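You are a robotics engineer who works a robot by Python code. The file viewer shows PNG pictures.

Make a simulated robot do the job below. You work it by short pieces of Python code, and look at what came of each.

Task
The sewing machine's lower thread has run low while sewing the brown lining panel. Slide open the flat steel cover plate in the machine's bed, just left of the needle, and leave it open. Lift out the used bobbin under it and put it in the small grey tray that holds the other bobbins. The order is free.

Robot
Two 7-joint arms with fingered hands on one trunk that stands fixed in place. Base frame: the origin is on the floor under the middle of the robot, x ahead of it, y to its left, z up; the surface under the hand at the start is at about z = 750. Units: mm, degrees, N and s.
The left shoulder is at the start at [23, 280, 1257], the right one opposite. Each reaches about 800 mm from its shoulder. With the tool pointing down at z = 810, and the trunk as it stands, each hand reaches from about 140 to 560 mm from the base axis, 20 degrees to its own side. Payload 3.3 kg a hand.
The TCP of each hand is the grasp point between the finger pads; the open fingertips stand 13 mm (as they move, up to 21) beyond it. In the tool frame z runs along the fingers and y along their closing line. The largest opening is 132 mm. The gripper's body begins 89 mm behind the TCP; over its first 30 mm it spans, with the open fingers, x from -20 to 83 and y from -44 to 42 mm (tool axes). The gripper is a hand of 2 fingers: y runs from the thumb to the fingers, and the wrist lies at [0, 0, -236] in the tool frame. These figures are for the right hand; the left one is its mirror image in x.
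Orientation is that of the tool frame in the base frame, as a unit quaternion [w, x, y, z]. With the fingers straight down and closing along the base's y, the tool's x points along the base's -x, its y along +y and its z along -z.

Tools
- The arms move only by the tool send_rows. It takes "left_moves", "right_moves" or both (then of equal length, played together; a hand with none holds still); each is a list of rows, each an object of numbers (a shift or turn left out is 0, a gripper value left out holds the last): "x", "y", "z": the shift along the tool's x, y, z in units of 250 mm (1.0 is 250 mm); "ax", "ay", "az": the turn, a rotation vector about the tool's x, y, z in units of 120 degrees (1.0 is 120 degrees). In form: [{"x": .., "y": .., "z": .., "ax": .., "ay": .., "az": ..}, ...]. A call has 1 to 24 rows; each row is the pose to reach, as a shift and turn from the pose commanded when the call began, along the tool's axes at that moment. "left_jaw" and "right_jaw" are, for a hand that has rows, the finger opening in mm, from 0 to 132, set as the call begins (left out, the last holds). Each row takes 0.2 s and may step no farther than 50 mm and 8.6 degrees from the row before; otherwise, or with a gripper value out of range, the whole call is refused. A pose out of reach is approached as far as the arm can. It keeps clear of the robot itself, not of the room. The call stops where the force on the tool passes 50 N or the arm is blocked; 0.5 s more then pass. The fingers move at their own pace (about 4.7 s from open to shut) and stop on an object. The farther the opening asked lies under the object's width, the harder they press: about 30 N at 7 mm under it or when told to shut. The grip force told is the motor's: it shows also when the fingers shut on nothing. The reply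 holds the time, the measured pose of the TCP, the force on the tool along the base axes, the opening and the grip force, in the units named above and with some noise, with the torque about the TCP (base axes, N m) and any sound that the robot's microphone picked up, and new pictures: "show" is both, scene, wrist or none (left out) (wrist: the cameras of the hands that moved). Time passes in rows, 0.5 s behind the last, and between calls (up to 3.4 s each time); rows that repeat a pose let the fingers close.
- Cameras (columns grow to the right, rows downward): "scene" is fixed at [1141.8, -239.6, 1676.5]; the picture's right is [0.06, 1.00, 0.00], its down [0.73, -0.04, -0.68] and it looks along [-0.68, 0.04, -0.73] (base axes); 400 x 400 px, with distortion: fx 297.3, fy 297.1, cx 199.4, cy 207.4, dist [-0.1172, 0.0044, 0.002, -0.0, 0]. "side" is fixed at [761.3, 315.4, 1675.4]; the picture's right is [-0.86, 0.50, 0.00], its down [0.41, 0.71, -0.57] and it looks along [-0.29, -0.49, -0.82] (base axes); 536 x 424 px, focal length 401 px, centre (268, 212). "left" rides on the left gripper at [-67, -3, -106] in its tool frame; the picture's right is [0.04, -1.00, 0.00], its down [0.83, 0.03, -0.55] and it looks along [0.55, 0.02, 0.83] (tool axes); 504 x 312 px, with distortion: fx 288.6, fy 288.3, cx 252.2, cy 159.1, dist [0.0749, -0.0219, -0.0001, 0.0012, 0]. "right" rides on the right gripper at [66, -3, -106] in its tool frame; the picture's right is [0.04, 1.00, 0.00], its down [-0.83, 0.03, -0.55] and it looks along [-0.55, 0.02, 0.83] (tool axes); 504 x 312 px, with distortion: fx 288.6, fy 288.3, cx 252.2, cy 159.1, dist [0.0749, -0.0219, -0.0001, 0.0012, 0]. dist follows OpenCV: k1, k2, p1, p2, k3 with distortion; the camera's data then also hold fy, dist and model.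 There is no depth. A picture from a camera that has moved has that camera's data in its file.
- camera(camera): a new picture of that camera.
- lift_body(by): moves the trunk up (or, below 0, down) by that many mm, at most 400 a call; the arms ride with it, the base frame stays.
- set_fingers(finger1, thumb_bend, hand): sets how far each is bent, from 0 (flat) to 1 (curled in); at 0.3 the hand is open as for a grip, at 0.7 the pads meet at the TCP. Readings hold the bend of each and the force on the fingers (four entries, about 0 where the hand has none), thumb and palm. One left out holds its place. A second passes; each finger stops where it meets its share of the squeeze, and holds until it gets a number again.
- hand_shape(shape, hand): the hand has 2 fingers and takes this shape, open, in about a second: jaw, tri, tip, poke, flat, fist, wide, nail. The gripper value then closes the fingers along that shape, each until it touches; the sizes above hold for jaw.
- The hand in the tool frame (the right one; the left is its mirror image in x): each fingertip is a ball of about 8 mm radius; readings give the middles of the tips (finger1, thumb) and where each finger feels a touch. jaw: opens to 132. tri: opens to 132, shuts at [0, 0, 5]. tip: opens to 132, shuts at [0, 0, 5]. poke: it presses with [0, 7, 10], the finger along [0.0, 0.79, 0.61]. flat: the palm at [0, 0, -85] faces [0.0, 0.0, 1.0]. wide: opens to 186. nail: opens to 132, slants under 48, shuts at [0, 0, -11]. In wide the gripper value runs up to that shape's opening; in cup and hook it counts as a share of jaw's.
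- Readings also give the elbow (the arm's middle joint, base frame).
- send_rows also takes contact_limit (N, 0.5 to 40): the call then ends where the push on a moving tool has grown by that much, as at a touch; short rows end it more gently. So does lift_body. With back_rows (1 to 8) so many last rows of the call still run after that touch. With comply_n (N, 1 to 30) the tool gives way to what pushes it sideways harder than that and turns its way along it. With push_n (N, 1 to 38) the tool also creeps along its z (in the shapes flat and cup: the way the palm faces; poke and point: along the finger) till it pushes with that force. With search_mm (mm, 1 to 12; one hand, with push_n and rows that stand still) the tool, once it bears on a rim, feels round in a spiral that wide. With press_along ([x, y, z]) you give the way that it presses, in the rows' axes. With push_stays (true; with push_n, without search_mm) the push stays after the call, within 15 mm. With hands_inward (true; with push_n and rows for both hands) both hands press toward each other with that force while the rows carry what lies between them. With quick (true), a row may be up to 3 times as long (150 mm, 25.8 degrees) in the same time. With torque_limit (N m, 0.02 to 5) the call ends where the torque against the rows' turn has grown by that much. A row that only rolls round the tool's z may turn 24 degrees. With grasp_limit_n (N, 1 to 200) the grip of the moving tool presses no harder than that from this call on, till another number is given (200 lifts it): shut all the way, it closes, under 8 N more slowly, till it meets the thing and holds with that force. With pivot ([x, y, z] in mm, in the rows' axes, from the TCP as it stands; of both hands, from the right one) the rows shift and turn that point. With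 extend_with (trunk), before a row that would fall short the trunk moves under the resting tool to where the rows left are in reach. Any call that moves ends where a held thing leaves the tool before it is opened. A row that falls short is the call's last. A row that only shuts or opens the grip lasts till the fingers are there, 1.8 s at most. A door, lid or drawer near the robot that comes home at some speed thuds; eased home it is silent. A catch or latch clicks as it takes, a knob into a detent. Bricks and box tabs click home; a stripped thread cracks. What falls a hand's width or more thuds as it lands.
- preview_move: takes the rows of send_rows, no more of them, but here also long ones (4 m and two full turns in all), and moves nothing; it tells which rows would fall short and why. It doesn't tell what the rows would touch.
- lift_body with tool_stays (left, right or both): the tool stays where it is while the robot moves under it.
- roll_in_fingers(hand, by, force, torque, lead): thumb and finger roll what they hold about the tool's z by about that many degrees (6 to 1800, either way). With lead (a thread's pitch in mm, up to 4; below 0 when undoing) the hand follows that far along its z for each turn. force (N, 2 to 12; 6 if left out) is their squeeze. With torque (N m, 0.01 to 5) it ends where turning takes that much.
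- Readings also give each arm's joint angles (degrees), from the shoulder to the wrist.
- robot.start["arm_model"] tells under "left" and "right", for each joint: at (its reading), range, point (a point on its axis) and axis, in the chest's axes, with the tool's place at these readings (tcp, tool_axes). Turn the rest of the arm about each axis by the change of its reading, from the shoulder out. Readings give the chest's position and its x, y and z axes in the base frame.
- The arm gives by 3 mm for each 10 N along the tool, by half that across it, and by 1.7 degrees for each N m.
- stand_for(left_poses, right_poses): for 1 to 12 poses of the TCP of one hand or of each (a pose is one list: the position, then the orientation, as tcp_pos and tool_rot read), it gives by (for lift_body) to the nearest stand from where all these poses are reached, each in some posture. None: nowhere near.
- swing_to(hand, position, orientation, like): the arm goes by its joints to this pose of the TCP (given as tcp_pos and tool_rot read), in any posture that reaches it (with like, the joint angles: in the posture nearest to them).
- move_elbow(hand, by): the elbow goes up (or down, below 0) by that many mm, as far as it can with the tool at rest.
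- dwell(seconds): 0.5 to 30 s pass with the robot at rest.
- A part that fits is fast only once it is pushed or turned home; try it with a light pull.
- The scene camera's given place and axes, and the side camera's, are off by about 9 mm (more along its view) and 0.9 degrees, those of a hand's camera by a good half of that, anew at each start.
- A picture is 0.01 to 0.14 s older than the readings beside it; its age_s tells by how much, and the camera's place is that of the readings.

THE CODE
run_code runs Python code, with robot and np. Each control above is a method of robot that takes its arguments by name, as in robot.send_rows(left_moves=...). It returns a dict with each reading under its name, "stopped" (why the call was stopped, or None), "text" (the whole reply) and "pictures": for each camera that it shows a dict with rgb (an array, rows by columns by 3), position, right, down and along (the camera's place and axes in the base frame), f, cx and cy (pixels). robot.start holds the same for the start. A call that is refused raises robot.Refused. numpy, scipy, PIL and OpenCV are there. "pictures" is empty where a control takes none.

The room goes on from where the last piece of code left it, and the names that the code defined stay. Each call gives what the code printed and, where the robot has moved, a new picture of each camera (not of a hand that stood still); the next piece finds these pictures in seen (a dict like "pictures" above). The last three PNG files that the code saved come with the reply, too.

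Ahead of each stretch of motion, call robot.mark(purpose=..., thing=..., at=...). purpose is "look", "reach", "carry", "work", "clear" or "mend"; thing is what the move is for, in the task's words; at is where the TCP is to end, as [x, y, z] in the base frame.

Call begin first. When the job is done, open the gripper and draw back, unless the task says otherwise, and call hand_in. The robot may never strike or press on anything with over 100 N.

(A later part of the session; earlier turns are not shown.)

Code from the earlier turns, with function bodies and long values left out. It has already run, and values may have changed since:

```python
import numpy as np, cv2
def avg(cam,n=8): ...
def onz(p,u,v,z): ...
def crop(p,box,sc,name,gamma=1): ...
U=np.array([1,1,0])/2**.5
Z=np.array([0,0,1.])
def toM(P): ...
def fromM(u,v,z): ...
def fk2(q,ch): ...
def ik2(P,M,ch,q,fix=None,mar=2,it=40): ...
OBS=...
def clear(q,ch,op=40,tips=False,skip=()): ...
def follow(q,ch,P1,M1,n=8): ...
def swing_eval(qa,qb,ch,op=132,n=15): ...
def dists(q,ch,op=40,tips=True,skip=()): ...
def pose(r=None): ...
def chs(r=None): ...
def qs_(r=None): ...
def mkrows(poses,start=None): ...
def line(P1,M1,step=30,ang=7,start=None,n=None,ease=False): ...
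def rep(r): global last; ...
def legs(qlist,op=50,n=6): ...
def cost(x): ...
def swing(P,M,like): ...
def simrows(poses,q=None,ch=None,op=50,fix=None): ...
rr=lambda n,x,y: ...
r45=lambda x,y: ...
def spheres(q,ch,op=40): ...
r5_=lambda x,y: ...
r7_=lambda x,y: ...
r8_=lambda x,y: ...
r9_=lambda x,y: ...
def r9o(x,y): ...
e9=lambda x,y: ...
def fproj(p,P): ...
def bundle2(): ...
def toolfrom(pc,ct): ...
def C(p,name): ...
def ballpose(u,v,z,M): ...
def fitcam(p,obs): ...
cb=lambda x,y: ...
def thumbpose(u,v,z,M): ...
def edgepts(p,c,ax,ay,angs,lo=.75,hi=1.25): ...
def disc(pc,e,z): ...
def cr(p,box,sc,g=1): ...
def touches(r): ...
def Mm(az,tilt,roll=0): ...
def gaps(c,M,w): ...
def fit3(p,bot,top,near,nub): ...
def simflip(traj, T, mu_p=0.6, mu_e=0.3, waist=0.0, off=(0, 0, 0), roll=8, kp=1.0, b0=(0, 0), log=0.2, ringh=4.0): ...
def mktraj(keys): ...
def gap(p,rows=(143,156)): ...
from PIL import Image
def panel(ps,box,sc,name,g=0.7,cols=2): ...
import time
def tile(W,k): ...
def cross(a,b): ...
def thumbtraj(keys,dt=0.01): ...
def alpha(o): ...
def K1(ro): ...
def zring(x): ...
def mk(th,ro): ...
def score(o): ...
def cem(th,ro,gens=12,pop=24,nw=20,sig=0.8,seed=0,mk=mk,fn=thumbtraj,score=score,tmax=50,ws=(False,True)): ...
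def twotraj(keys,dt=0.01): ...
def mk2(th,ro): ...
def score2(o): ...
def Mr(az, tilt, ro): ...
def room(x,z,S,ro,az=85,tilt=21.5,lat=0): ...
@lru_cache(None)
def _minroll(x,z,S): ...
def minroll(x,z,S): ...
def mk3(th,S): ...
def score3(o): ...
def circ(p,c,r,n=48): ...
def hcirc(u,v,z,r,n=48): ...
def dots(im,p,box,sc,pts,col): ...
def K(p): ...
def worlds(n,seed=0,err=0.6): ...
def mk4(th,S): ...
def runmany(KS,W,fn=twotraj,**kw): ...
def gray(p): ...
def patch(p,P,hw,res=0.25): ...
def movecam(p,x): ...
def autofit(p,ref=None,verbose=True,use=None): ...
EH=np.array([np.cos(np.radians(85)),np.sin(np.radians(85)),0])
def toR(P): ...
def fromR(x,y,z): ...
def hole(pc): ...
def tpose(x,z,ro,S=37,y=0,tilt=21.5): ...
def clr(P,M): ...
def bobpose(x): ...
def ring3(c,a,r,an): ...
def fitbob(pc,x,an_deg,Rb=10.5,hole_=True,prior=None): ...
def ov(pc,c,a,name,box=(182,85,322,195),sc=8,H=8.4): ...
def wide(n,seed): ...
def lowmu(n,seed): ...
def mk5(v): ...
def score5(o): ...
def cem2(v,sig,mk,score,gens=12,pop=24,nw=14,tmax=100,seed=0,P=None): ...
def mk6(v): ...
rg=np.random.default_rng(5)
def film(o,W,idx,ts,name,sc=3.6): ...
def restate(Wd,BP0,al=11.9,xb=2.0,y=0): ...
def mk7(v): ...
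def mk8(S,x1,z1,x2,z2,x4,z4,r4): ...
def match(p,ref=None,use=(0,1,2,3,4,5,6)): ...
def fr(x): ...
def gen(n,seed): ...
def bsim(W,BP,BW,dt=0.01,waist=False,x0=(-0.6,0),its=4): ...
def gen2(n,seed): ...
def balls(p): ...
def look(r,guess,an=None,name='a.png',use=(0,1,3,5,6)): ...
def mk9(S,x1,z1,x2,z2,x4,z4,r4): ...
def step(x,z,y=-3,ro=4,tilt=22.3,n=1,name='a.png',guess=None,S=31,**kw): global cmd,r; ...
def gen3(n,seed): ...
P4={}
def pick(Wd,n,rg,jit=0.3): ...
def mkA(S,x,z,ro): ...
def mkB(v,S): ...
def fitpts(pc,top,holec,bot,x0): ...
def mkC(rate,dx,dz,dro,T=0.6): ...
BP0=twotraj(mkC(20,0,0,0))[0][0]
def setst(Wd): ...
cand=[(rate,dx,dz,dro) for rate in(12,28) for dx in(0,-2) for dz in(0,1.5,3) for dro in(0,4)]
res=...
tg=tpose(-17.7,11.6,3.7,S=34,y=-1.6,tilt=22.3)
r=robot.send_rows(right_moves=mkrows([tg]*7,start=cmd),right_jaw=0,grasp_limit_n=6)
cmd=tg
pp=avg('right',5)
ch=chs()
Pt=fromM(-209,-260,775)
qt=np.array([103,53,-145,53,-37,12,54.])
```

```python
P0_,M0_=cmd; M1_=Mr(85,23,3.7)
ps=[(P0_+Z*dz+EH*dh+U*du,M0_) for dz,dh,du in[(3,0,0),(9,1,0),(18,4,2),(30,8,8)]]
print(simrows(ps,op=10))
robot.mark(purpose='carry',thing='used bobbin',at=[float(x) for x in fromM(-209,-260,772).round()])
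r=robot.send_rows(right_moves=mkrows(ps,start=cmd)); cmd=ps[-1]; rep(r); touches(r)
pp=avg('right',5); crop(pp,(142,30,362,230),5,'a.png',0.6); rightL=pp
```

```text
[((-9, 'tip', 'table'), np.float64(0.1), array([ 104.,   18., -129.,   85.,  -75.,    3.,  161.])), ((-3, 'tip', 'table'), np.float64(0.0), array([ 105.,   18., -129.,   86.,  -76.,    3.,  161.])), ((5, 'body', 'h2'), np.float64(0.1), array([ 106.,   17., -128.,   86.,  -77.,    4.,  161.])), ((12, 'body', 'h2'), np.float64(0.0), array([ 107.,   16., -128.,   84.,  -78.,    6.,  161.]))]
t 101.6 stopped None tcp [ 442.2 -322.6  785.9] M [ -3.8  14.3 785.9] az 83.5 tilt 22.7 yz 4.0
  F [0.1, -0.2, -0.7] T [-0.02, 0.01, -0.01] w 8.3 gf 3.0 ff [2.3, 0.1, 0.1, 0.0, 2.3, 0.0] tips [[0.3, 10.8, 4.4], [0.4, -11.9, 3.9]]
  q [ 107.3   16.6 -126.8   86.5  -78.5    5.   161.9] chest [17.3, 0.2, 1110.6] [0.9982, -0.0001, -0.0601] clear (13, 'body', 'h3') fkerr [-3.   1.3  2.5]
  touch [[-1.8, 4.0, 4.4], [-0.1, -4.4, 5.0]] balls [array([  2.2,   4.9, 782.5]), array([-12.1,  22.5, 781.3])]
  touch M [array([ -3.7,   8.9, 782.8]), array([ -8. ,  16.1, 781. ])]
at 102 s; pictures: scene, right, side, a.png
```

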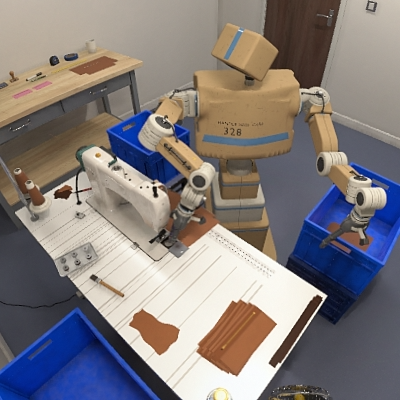

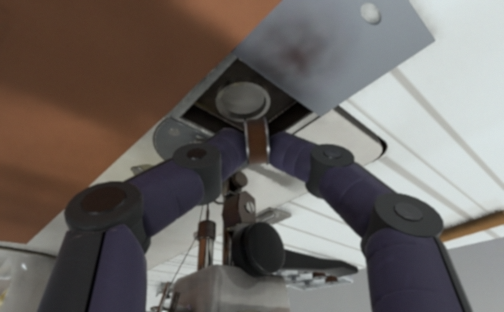

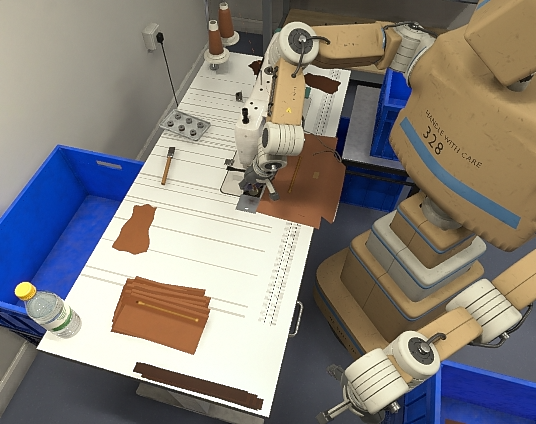

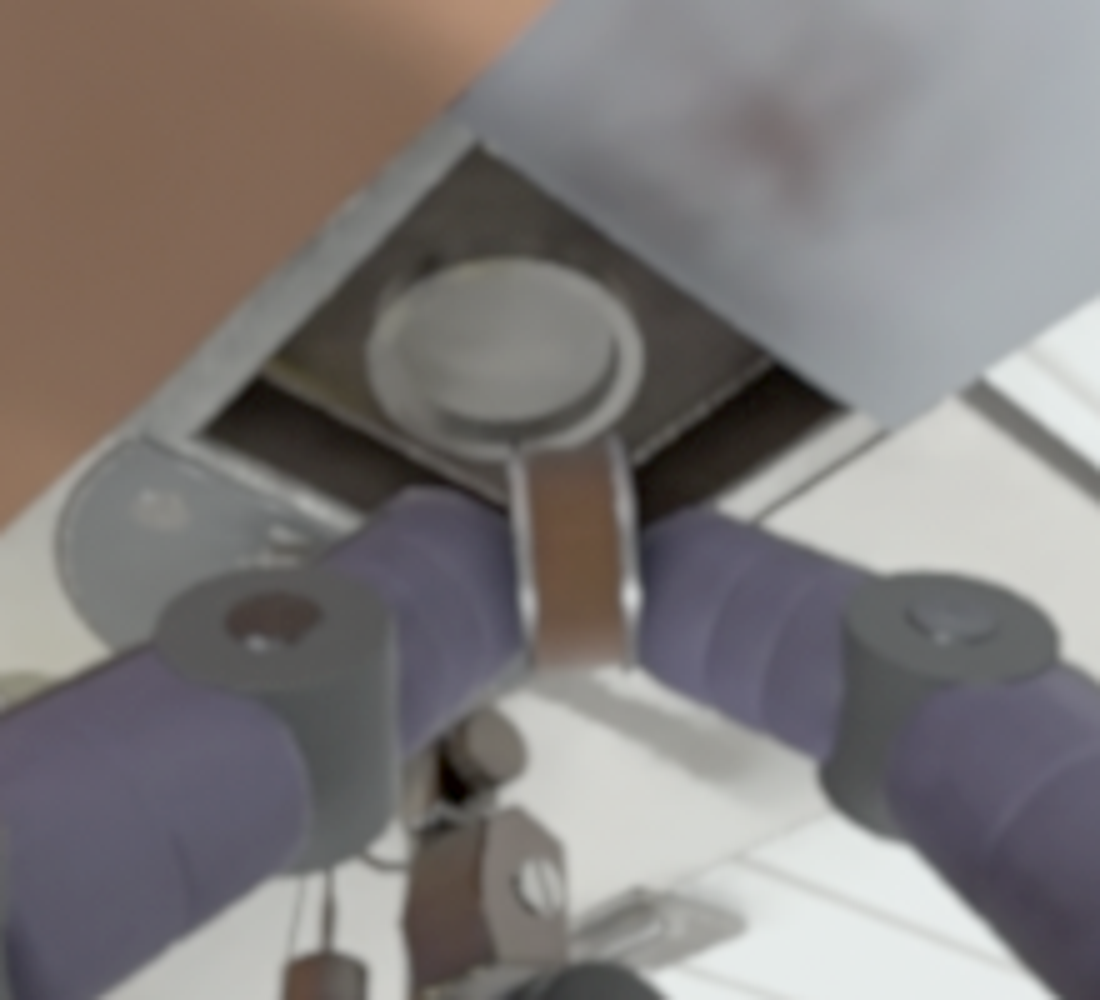

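```python
from scipy.interpolate import CubicSpline
ch=chs()
def spl(vias,n,ease=True):
    A=np.array(vias,float); d=np.r_[0,np.cumsum(np.linalg.norm(np.diff(A[:,:3],axis=0),axis=1))]; cs=CubicSpline(d/d[-1],A,bc_type='natural')
    s=np.arange(1,n+1)/n; s=0.45*s+0.55*(0.5-0.5*np.cos(np.pi*s)) if ease else s
    return [(fromM(*x[:3]),Mr(*x[3:])) for x in cs(s)],d[-1]
def evalp(ps,q=None,verbose=False):
    q=qs_() if q is None else q; out=[]
    for P,M in ps:
        q,e=ik2(P,M,ch,q); c=clear(q,ch,10,True); out.append((c[0],e,q))
        if verbose: print(np.round(toM(P)),c,round(float(e),1),q.round(),np.round(toM(fk2(q,ch)[0][3])))
    return out
start=[-3.8,14.3,785.9,85,22.3,3.7]; goal=[-196,-248,815,122,23,5]
vias=[start,[45,0,815,87,22,3],[55,-75,845,93,20,3],[10,-170,860,102,20,4],[-90,-230,850,113,21,5],goal]
ps,L_=spl(vias,20); print(L_); _=evalp(ps,verbose=True)
print(robot.preview_move(right_moves=mkrows(ps))['text'])
```

```text
476.2852688110849
[  8.  13. 792.] (15, 'finger', 'h0') 0.0 [ 107.   14. -127.   81.  -79.    7.  159.] [ -96.  100. 1164.]
[ 22.  11. 800.] (22, 'finger', 'h1') 0.0 [ 107.   11. -128.   76.  -79.   10.  156.] [ -85.  108. 1165.]
[ 37.   6. 809.] (28, 'finger', 'h1') 0.0 [ 108.    8. -128.   70.  -79.   13.  151.] [ -74.  118. 1167.]
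[ 50.  -6. 819.] (32, 'finger', 'h2') 0.0 [ 108.    6. -130.   63.  -79.   16.  146.] [ -65.  126. 1167.]
[ 57. -25. 829.] (35, 'finger', 'h2') 0.1 [ 108.    5. -133.   56.  -78.   19.  139.] [ -61.  130. 1167.]
[ 58. -52. 839.] (34, 'finger', 'h2') 0.0 [ 108.    4. -137.   48.  -76.   24.  130.] [ -58.  132. 1164.]
[ 54. -82. 847.] (26, 'finger', 'h3') 0.0 [ 107.    3. -143.   40.  -74.   30.  122.] [ -57.  132. 1157.]
[  45. -111.  853.] (28, 'finger', 'h3') 1.3 [ 102.    2. -145.   25.  -76.   33.  109.] [ -52.  132. 1135.]
[  33. -139.  857.] (33, 'body', 'h4') 7.3 [  98.    2. -145.   12.  -78.   35.   96.] [ -51.  133. 1113.]
[  15. -164.  860.] (41, 'j6', 'knob') 9.4 [ 106.   12. -145.   35.  -67.   30.  106.] [ -91.  102. 1154.]
[  -7. -186.  860.] (37, 'fore', 'knob') 6.1 [  98.    9. -145.   11.  -72.   35.   87.] [ -77.  109. 1112.]
[ -32. -204.  859.] (42, 'fore', 'knob') 0.8 [ 101.   16. -145.   20.  -67.   32.   87.] [-104.   89. 1129.]
[ -59. -218.  856.] (52, 'fore', 'knob') 0.1 [ 102.   22. -136.   23.  -68.   23.   79.] [-130.   75. 1134.]
[ -85. -228.  851.] (53, 'elbow', 'pin') 0.0 [ 104.   30. -128.   31.  -68.   14.   74.] [-166.   60. 1142.]
[-110. -236.  845.] (52, 'elbow', 'pin') 0.0 [ 105.   37. -126.   38.  -66.   10.   72.] [-199.   51. 1145.]
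[-132. -240.  838.] (57, 'fore', 'pin') 0.0 [ 106.   42. -125.   44.  -64.    7.   70.] [-226.   47. 1145.]
[-153. -243.  831.] (54, 'fore', 'pin') 0.0 [ 106.   47. -125.   48.  -62.    6.   68.] [-248.   44. 1144.]
[-170. -245.  825.] (52, 'fore', 'pin') 0.0 [ 106.   50. -125.   51.  -60.    5.   66.] [-266.   44. 1142.]
[-184. -247.  819.] (52, 'fore', 'pin') 0.0 [ 106.   53. -126.   53.  -59.    4.   64.] [-280.   44. 1140.]
[-196. -248.  815.] (47, 'tip', 'table') 0.0 [ 106.   55. -126.   54.  -57.    3.   62.] [-291.   45. 1138.]
right hand would fall short: row 9, 10, 11 (row 9: joint 3 at its end (1 is at the shoulder); short by 22.0 mm and 2.0 degrees; another posture of the arm reaches the last pose; with extend_with the robot looks for a place from which the rows are in reach)
right fingertips at the last pose, as now bent (base frame): [[501.0, -639.0, 812.0], [482.0, -651.0, 810.0]]
at 102 s; pictures: scene, side
```

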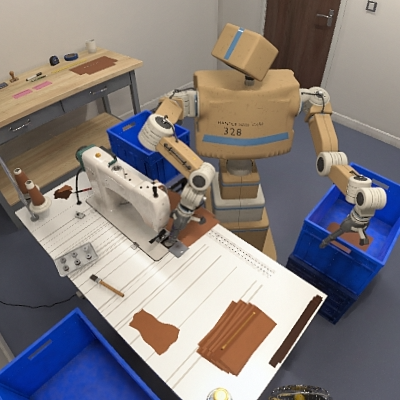

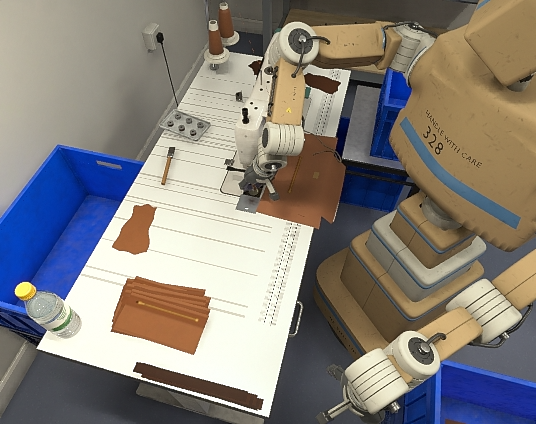

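```python
def pen(x):
    vs=[start]+x.reshape(4,6).tolist()+[goal]; ps,L_=spl(vs,14,False); o=evalp(ps); c=0
    for i,(cl,e,q) in enumerate(o):
        c+=max(0,min(20+8*i,38)-cl)**2+10*e+0.5*max(0,52-q[3])**2+max(0,-136-q[2])**2+2*max(0,-78-q[4])**2
    A=np.array(vs); return c+0.3*L_+0.02*(np.diff(A[:,3:],2,axis=0)**2).sum()+0.02*(np.diff(A[:,3:],axis=0)**2).sum()
x=np.array([[48,2,820,90,22,4],[62,-65,855,102,22,6],[15,-160,875,113,24,7],[-90,-225,860,120,24,6]],float).ravel()
best=pen(x); t0=time.time(); rg=np.random.default_rng(0); k=0
while time.time()-t0<60:
    y=x+rg.normal(0,1,24)*np.tile([5,6,7,2.5,1.2,1.2],4)*(rg.random(24)<0.3); c=pen(y); k+=1
    if c<best: best,x=c,y
print(k,best,x.reshape(4,6).round())
vias=[start]+x.reshape(4,6).tolist()+[goal]; ps,L_=spl(vias,20); print(L_); _=evalp(ps,verbose=True)
print(robot.preview_move(right_moves=mkrows(ps))['text'])
```

```text
2853 223.66425417777498 [[  20.   48.  791.   97.   19.   15.]
 [  89.  -93.  863.  106.   22.   15.]
 [  27. -173.  886.  108.   15.   17.]
 [-111. -236.  843.  111.   17.   17.]]
566.1727203056914
[  5.  28. 787.] (19, 'tip', 'table') 0.0 [ 108.   18. -126.   95.  -77.   -1.  166.] [-114.   89. 1168.]
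[ 15.  43. 789.] (20, 'tip', 'table') 0.0 [ 108.   20. -123.  104.  -77.  -10.  170.] [-123.   84. 1168.]
[ 29.  51. 794.] (24, 'tip', 'table') 0.1 [ 105.   23. -117.  110.  -79.  -18.  170.] [-132.   77. 1157.]
[ 45.  47. 802.] (31, 'tip', 'table') 0.0 [ 106.   23. -117.  110.  -78.  -21.  167.] [-134.   76. 1161.]
[ 62.  28. 814.] (41, 'body', 'h3') 0.0 [ 107.   23. -117.  105.  -76.  -19.  159.] [-135.   77. 1166.]
[ 78.  -4. 829.] (35, 'body', 'h4') 0.0 [ 108.   22. -117.   94.  -74.  -15.  149.] [-130.   81. 1172.]
[ 89. -45. 845.] (44, 'body', 'h4') 0.2 [ 109.   19. -118.   79.  -73.   -8.  136.] [-119.   88. 1176.]
[ 90. -88. 861.] (47, 'finger', 'h3') 0.0 [ 109.   16. -121.   63.  -72.   -1.  123.] [-106.   96. 1176.]
[  78. -124.  875.] (42, 'body', 'h4') 0.0 [ 110.   17. -124.   53.  -70.    6.  113.] [-112.   93. 1177.]
[  55. -152.  884.] (38, 'j6', 'knob') 0.2 [ 111.   23. -124.   51.  -67.   10.  106.] [-138.   80. 1181.]
[  26. -174.  886.] (41, 'cam', 'h4') 0.1 [ 112.   30. -125.   53.  -64.   12.  100.] [-172.   66. 1182.]
[  -5. -194.  882.] (36, 'cam', 'h4') 0.0 [ 113.   37. -125.   55.  -61.   12.   96.] [-202.   56. 1178.]
[ -35. -210.  873.] (48, 'cam', 'h4') 0.0 [ 112.   42. -125.   56.  -58.   11.   93.] [-228.   51. 1172.]
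[ -65. -222.  861.] (60, 'cam', 'h4') 0.0 [ 112.   46. -127.   57.  -56.   10.   91.] [-248.   48. 1166.]
[ -94. -231.  850.] (66, 'fore', 'pin') 0.0 [ 111.   49. -128.   58.  -54.   10.   87.] [-262.   46. 1160.]
[-120. -238.  840.] (60, 'fore', 'pin') 0.0 [ 111.   50. -130.   57.  -53.   10.   83.] [-270.   46. 1156.]
[-144. -242.  831.] (57, 'fore', 'pin') 0.0 [ 111.   51. -133.   56.  -53.   10.   79.] [-275.   46. 1154.]
[-165. -245.  825.] (55, 'fore', 'pin') 0.0 [ 111.   52. -135.   56.  -53.   10.   75.] [-279.   46. 1152.]
[-182. -247.  819.] (51, 'tip', 'table') 0.0 [ 111.   52. -137.   56.  -52.    9.   71.] [-282.   46. 1151.]
[-196. -248.  815.] (47, 'tip', 'table') 0.0 [ 111.   53. -138.   57.  -52.    8.   68.] [-286.   46. 1150.]
every row is in reach
right fingertips at the last pose, as now bent (base frame): [[501.0, -639.0, 812.0], [482.0, -651.0, 810.0]]
at 102 s; pictures: scene, side
```

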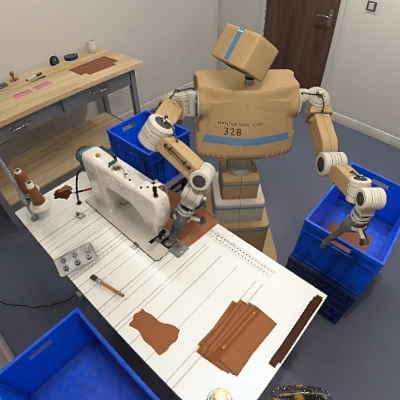

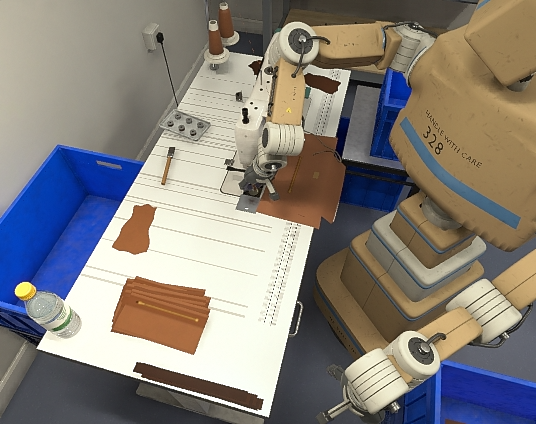

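```python
vias=[start,[52,3,815,93,22,7],[80,-85,860,104,22,13],[27,-173,884,108,17,16],[-100,-232,852,113,19,13],[-196,-248,818,122,23,5]]
ps,L_=spl(vias,20); print(L_); o_=evalp(ps)
for (P,M),(cl,e,q) in zip(ps,o_):
    alt=[]
    for d in(-15,15,30,45):
        qq=q.copy()
        for _ in range(12):
            qq[2]+=np.clip(q[2]+d-qq[2],-6,6); qq,e2=ik2(P,M,ch,qq)
        alt.append((int(qq[2]),clear(qq,ch,10,True)[0]))
    print(np.round(toM(P)),clear(q,ch,10,True),q.round(),alt)
rows=mkrows(ps); print(robot.preview_move(right_moves=rows)['text'])
```

```text
518.898024055172
[  9.  14. 792.] (16, 'finger', 'h0') [ 107.   15. -127.   83.  -78.    6.  159.] [(-141, 16), (-122, 16), (-122, 16), (-122, 16)]
[ 25.  12. 800.] (23, 'finger', 'h1') [ 108.   13. -127.   81.  -78.    6.  157.] [(-141, 23), (-121, 23), (-121, 23), (-121, 23)]
[ 42.   8. 809.] (29, 'finger', 'h1') [ 109.   11. -127.   79.  -77.    7.  154.] [(-141, 29), (-120, 29), (-120, 29), (-120, 29)]
[ 59.  -2. 820.] (35, 'finger', 'h2') [ 110.   10. -128.   76.  -76.    7.  150.] [(-142, 35), (-119, 35), (-119, 35), (-119, 35)]
[ 72. -21. 832.] (41, 'finger', 'h2') [ 111.   10. -129.   72.  -74.    7.  144.] [(-143, 41), (-117, 41), (-117, 41), (-117, 41)]
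[ 80. -47. 844.] (45, 'finger', 'h2') [ 112.   11. -130.   69.  -71.    7.  138.] [(-145, 45), (-115, 45), (-114, 45), (-114, 45)]
[ 81. -78. 857.] (40, 'finger', 'h3') [ 113.   13. -132.   66.  -68.    8.  131.] [(-145, 40), (-117, 40), (-108, 40), (-108, 40)]
[  74. -109.  869.] (34, 'body', 'h4') [ 114.   17. -134.   63.  -64.    9.  124.] [(-145, 34), (-118, 34), (-104, 34), (-101, 34)]
[  58. -139.  878.] (30, 'j6', 'knob') [ 115.   21. -135.   61.  -61.   12.  117.] [(-145, 32), (-120, 29), (-105, 28), (-102, 28)]
[  36. -164.  883.] (40, 'j6', 'knob') [ 116.   25. -137.   58.  -58.   15.  111.] [(-145, 41), (-121, 37), (-107, 35), (-103, 35)]
[  10. -186.  883.] (37, 'cam', 'h4') [ 116.   29. -138.   56.  -56.   17.  106.] [(-145, 38), (-123, 38), (-109, 37), (-105, 38)]
[ -18. -203.  878.] (41, 'cam', 'h4') [ 116.   32. -140.   56.  -54.   18.  102.] [(-145, 41), (-125, 41), (-110, 41), (-106, 41)]
[ -47. -216.  870.] (53, 'cam', 'h4') [ 116.   36. -142.   56.  -52.   18.   98.] [(-144, 53), (-126, 53), (-112, 52), (-107, 53)]
[ -76. -226.  861.] (61, 'cam', 'h4') [ 116.   39. -144.   57.  -50.   17.   95.] [(-144, 61), (-128, 61), (-114, 61), (-108, 56)]
[-103. -233.  851.] (67, 'cam', 'h3') [ 116.   42. -145.   58.  -49.   16.   91.] [(-144, 67), (-130, 67), (-115, 64), (-108, 57)]
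[-127. -238.  842.] (66, 'fore', 'pin') [ 116.   45. -145.   58.  -49.   15.   86.] [(-144, 66), (-130, 63), (-115, 59), (-107, 51)]
[-149. -241.  835.] (61, 'fore', 'pin') [ 115.   47. -145.   58.  -49.   14.   82.] [(-144, 61), (-129, 59), (-115, 54), (-107, 46)]
[-168. -244.  828.] (57, 'fore', 'pin') [ 115.   49. -145.   58.  -49.   13.   78.] [(-144, 57), (-130, 56), (-115, 51), (-106, 42)]
[-184. -246.  822.] (54, 'tip', 'table') [ 114.   50. -145.   58.  -49.   12.   74.] [(-144, 54), (-129, 54), (-115, 48), (-105, 39)]
[-196. -248.  818.] (50, 'tip', 'table') [ 114.   52. -145.   58.  -49.   11.   72.] [(-144, 50), (-130, 50), (-115, 46), (-105, 36)]
every row is in reach
right fingertips at the last pose, as now bent (base frame): [[501.0, -639.0, 815.0], [482.0, -651.0, 813.0]]
at 102 s; pictures: scene, side
```

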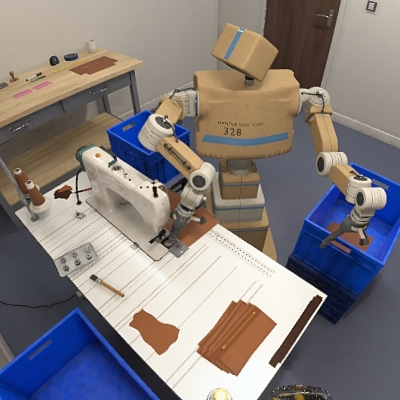

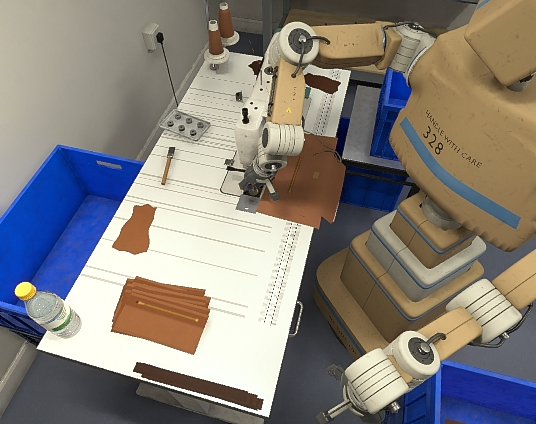

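```python
ps,L_=spl(vias,24); rows=mkrows(ps)
robot.mark(purpose='carry',thing='used bobbin',at=[float(x) for x in fromM(-209,-260,772).round()])
r=robot.send_rows(right_moves=rows); rep(r); touches(r); cmd=ps[-1]
rightT=avg('right',6); Image.fromarray(rightT['rgb'].astype('uint8')).resize((1512,936),Image.LANCZOS).save('a.png')
```

```text
t 107.5 stopped None tcp [ 490.7 -643.5  817.6] M [-196.4 -246.9  817.6] az 119.8 tilt 23.6 yz 4.9
  F [0.0, -0.1, -0.1] T [0.01, 0.01, -0.03] w 9.1 gf 2.4 ff [2.2, 0.0, 0.1, 0.1, 2.1, 0.0] tips [[0.3, 10.7, 3.9], [0.2, -11.8, 5.3]]
  q [ 107.2   56.9 -123.    57.   -59.9    0.1   61.8] chest [16.2, -1.3, 1111.8] [0.9982, 0.0001, -0.0592] clear (59, 'elbow', 'winder') fkerr [-3.5  1.6  5. ]
  touch [[0.2, 4.4, 4.4], [0.2, -4.9, 3.6]] balls [array([-186. , -250.6,  814.8]), array([-207.9, -246.2,  811.7])]
  touch M [array([-192.2, -249.5,  813.9]), array([-201.2, -247.1,  813.8])]
at 108 s; pictures: scene, right, side, a.png
```

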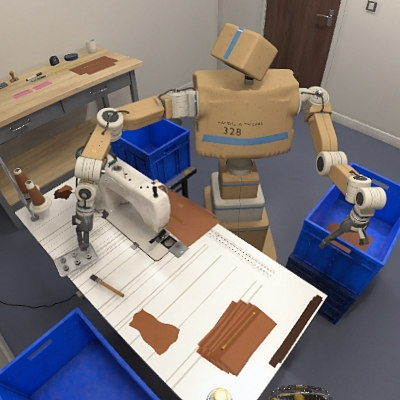

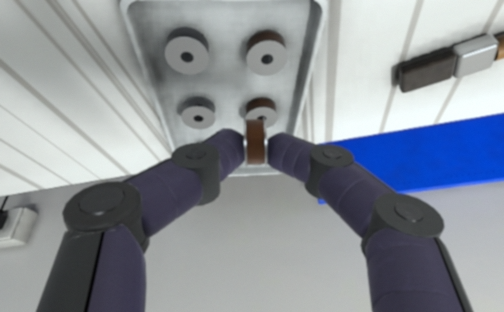

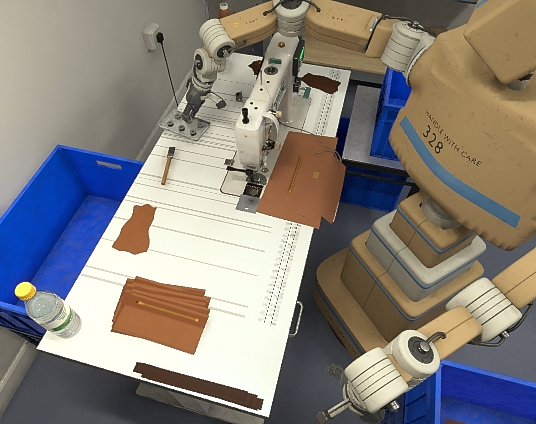

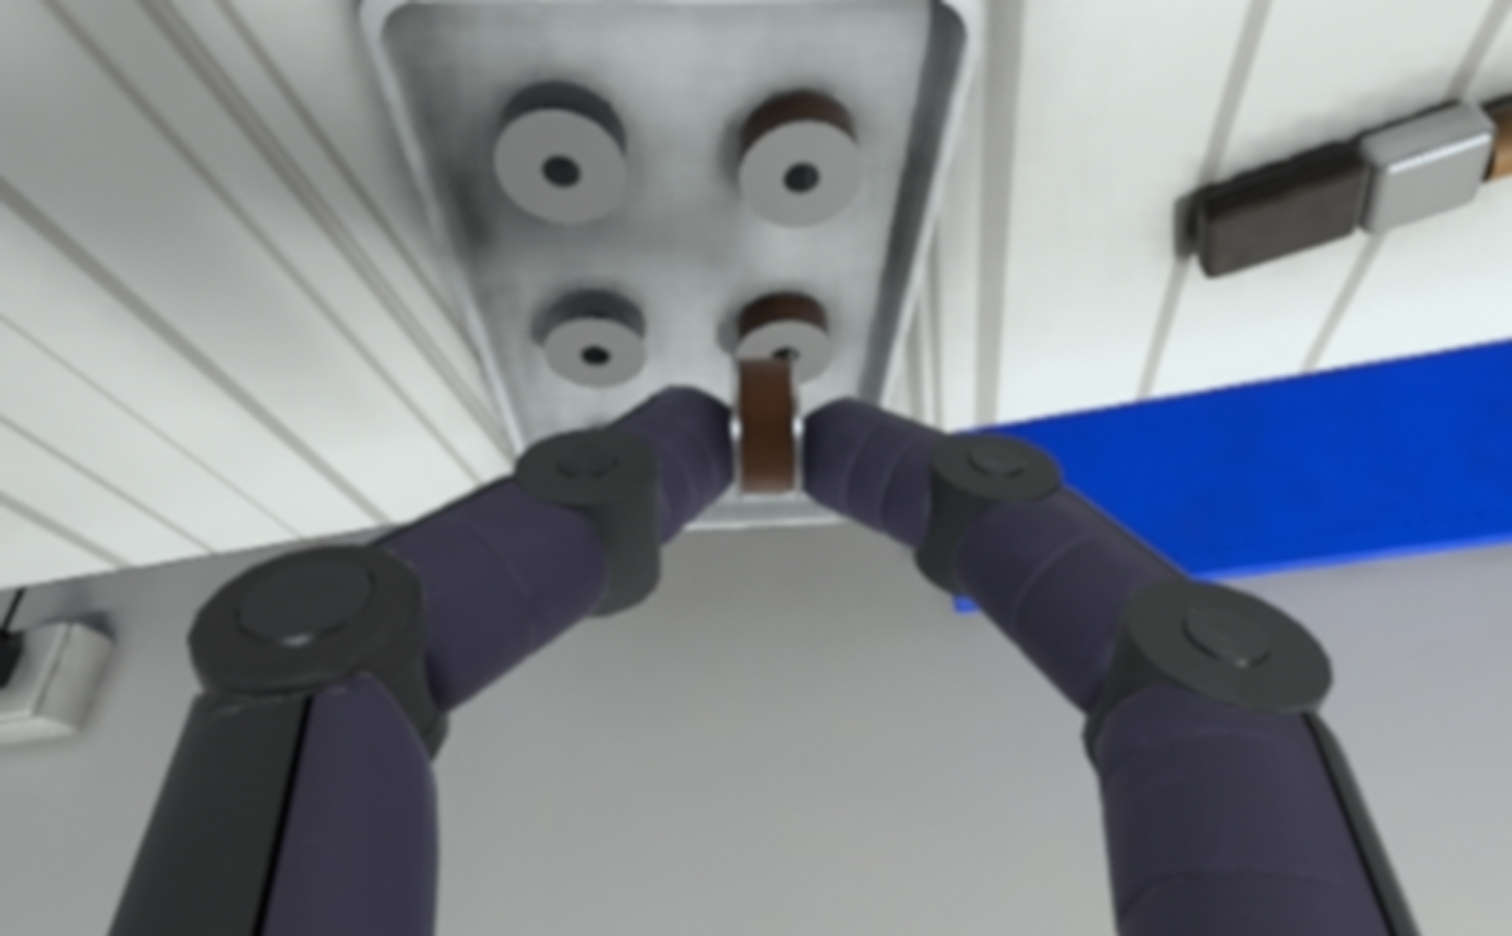

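```python
cT=C(rightT,'r'); q3=lambda x,y:((x+.5)/3-.5,(y+.5)/3-.5)
for z in(760,762,764):
    Hs=np.array([np.ravel(onz(cT,*q3(*p_),z)) for p_ in[(801,177),(561,171),(785,354),(595,355)]])
    w1=np.linalg.norm(np.ravel(onz(cT,*q3(739,175),z))-np.ravel(onz(cT,*q3(860,173),z))); w2=np.linalg.norm(np.ravel(onz(cT,*q3(496,167),z))-np.ravel(onz(cT,*q3(626,168),z)))
    print(z,[np.round(toM(x),1).tolist() for x in Hs],np.round(toM(Hs.mean(0)),1),round(w1,1),round(w2,1))
Hs=np.array([np.ravel(onz(cT,*q3(*p_),762)) for p_ in[(801,177),(561,171),(785,354),(595,355)]])
ax_=Hs[0]-Hs[1]+Hs[2]-Hs[3]; ax_/=np.linalg.norm(ax_); print(np.degrees(np.arctan2(ax_[1],ax_[0])),np.linalg.norm(Hs[0]-Hs[2]),np.linalg.norm(Hs[1]-Hs[3]))
MT=Mr(119,23,4); PTg=Hs.mean(0)-7*ax_; PTg[2]=768; PTg=PTg-MT@[0,0,5]
print(toM(PTg)); _=evalp([(PTg+Z*20,MT),(PTg,MT),(PTg-Z*6,MT),(PTg+ax_*22+Z*8,MT)],verbose=True)
print(robot.preview_move(right_moves=mkrows([(PTg+Z*20,MT),(PTg,MT),(PTg-Z*6,MT),(PTg+ax_*22+Z*8,MT)]))['text'])
crop(rightT,(192,90,322,190),8,'a.png',0.8)
```

```text
760 [[-186.0, -247.8, 760.0], [-226.1, -236.7, 760.0], [-196.5, -293.1, 760.0], [-236.8, -282.5, 760.0]] [-211.3 -265.   760. ] 21.4 21.8
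762 [[-186.0, -246.2, 762.0], [-225.4, -235.3, 762.0], [-196.2, -290.8, 762.0], [-236.0, -280.3, 762.0]] [-210.9 -263.2  762. ] 21.1 21.4
764 [[-185.9, -244.6, 764.0], [-224.8, -233.9, 764.0], [-196.0, -288.6, 764.0], [-235.1, -278.2, 764.0]] [-210.5 -261.3  764. ] 20.7 21.1
29.87776144795612 45.81910955909743 46.26728951692796
[-217.4 -259.4  772.6]
[-217. -259.  793.] (25, 'tip', 'table') 0.0 [ 100.   53. -125.   45.  -56.    6.   60.] [-279.   43. 1119.]
[-217. -259.  773.] (5, 'tip', 'table') 0.0 [  97.   52. -124.   43.  -53.    6.   61.] [-275.   43. 1107.]
[-217. -259.  767.] (-1, 'tip', 'table') 0.1 [  95.   52. -124.   43.  -52.    7.   62.] [-273.   43. 1103.]
[-196. -265.  781.] (13, 'tip', 'table') 0.1 [  96.   47. -125.   37.  -54.   10.   61.] [-248.   43. 1105.]
every row is in reach
right fingertips at the last pose, as now bent (base frame): [[513.0, -653.0, 778.0], [495.0, -664.0, 776.0]]
at 108 s; pictures: scene, side, a.png
```

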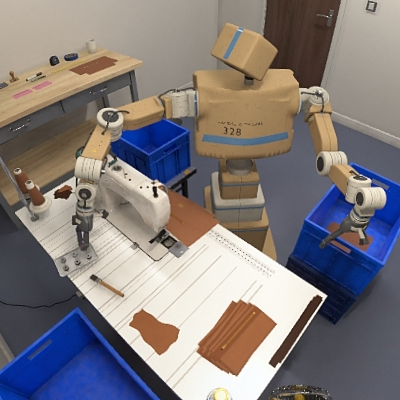

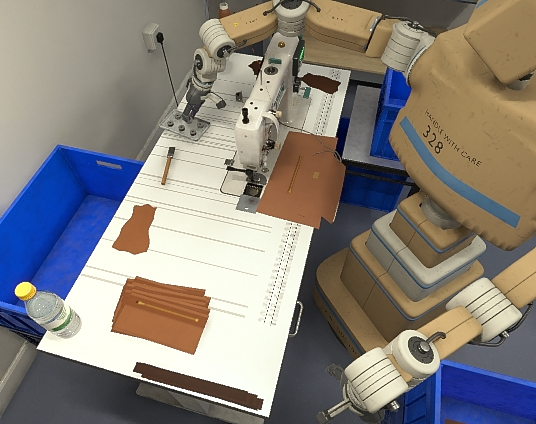

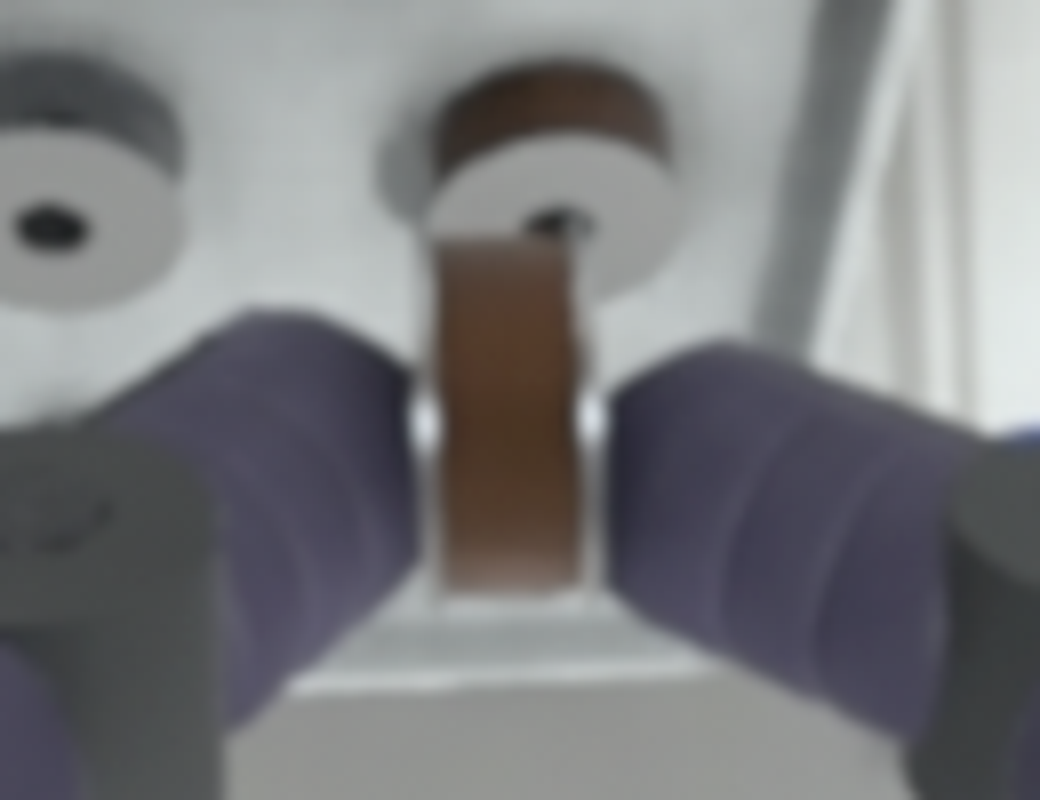

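```python
MT=Mr(119.5,23.5,3.5); Cc=Hs.mean(0); Pb=Cc-7*ax_+np.array([-0.6,0.8,0]); Pb[2]=777; P1=Pb-MT@[0,0,5]
robot.mark(purpose='carry',thing='used bobbin',at=[float(x) for x in (P1-Z*11).round()])
ps=line(P1,MT,n=5,start=cmd,ease=True)
r=robot.send_rows(right_moves=mkrows(ps,start=cmd)); rep(r); cmd=ps[-1]
rightU=avg('right',6); crop(rightU,(122,20,382,220),5,'a.png',0.9)
```

```text
t 108.9 stopped None tcp [ 483.3 -665.5  780.8] M [-217.2 -257.2  780.8] az 118.0 tilt 23.9 yz 3.5
  F [-0.1, -0.4, 0.0] T [0.0, 0.01, -0.02] w 9.1 gf 2.9 ff [2.3, 0.0, 0.0, 0.0, 2.2, 0.1] tips [[0.3, 10.7, 3.9], [0.2, -11.8, 5.3]]
  q [  99.5   55.  -123.2   49.9  -54.8    1.6   61.7] chest [16.4, -1.4, 1111.8] [0.9982, 0.0001, -0.0593] clear (36, 'elbow', 'winder') fkerr [-3.6  1.3  3.2]
at 109 s; pictures: scene, right, side, a.png
```

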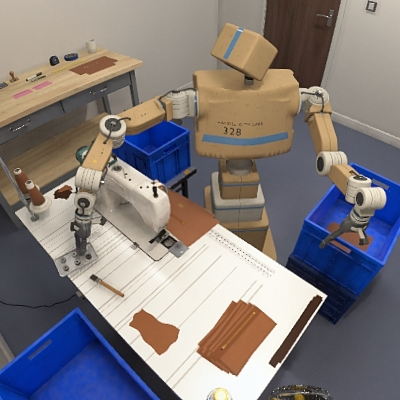

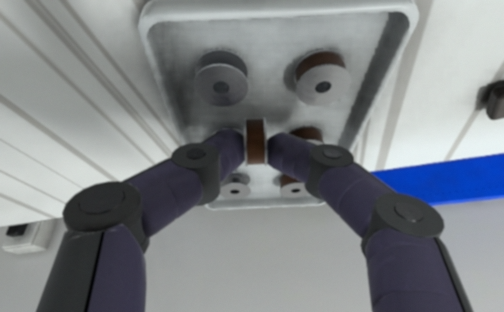

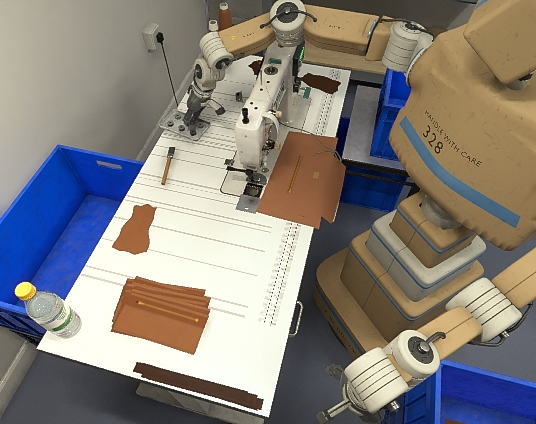

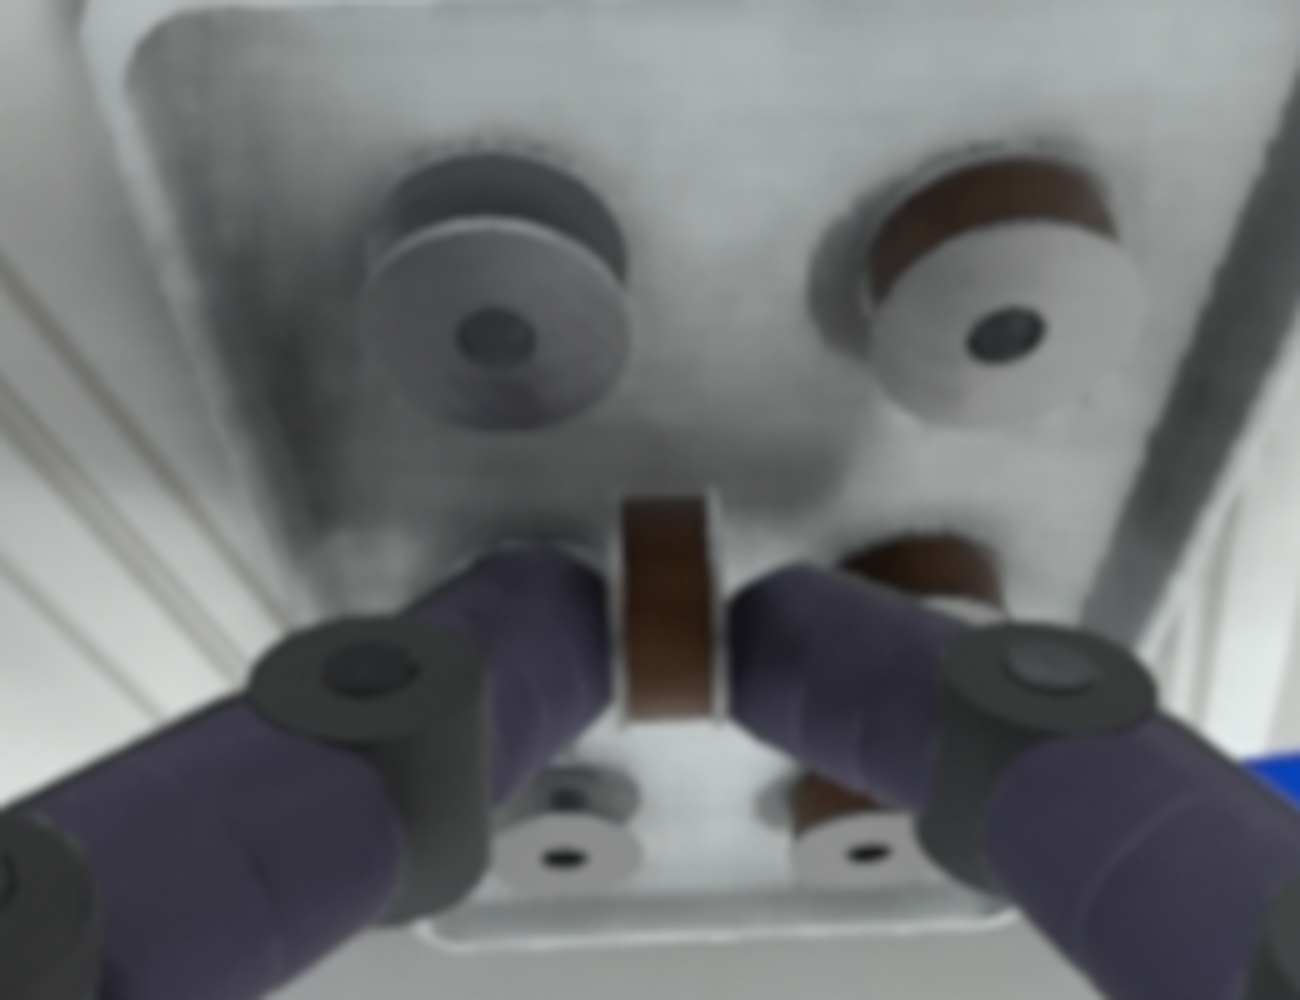

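```python
cU=C(rightU,'r'); q5=lambda x,y:((x+.5)/5-.5+122,(y+.5)/5-.5+20)
def tri2(obs):
    A=np.zeros((3,3)); b=np.zeros(3)
    for pc,uv in obs:
        o_=np.array(pc['position']); d=np.ravel(onz(pc,*uv,750))-o_; d/=np.linalg.norm(d); N=np.eye(3)-np.outer(d,d); A+=N; b+=N@o_
    return np.linalg.solve(A,b)
A1=tri2([(cT,q3(801,177)),(cU,q5(1006,335))]); B1=tri2([(cT,q3(561,171)),(cU,q5(495,339))]); print(toM(A1),toM(B1))
ay_=np.cross(Z,ax_); cell=(A1+B1)/2-23*ay_; Pn,Mn=pose(); bc=Pn+Mn@[1.5,-0.5,7.5]; off=np.array([(bc-cell)@ax_,(bc-cell)@ay_]); print('offset from cell centre',off)
assert abs(off[0]+7)<4 and abs(off[1])<5
dlat=-(off[1]+0.8)*ay_
ps=[(cmd[0]+dlat*min(1,(i+1)/2)-Z*dz,cmd[1]) for i,dz in enumerate([3,6,8,9.5,11,12.3,13.5,14.7,16])]
r=robot.send_rows(right_moves=mkrows(ps,start=cmd),contact_limit=1.5); rep(r); touches(r)
pp=avg('right',5); crop(pp,(122,20,382,220),5,'a.png',0.9)
```

```text
[-186.2 -245.4  763.3] [-225.5 -234.5  763.4]
offset from cell centre [-6.52066579  1.73018682]
t 111.0 stopped stopped in row 8 (right hand): the force on the tool changed by as much as was asked; the commanded pose now lies on the row's line, as far along as the tool got tcp [ 484.1 -668.9  770.4] M [-219.1 -260.2  770.4] az 118.0 tilt 24.0 yz 3.6
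  F [-0.8, -0.1, 1.6] T [-0.01, 0.01, -0.01] w 10.1 gf 3.1 ff [2.7, 0.1, 0.0, 0.1, 2.3, 0.1] tips [[0.3, 10.7, 3.9], [-0.8, -12.5, 3.8]]
  q [  96.9   53.8 -123.    47.   -53.     2.9   61.3] chest [16.2, -1.1, 1111.8] [0.9982, 0.0001, -0.0591] clear (28, 'elbow', 'winder') fkerr [-2.9  2.3  2.5]
  touch [[-0.6, 4.3, 3.8], [-0.7, -5.8, 4.2]] balls [array([-208.9, -264.4,  767.4]), array([-231.5, -259.1,  766.5])]
  touch M [array([-215.3, -263.4,  767.4]), array([-225. , -261. ,  766.5])]
at 111 s; pictures: scene, right, side, a.png
```

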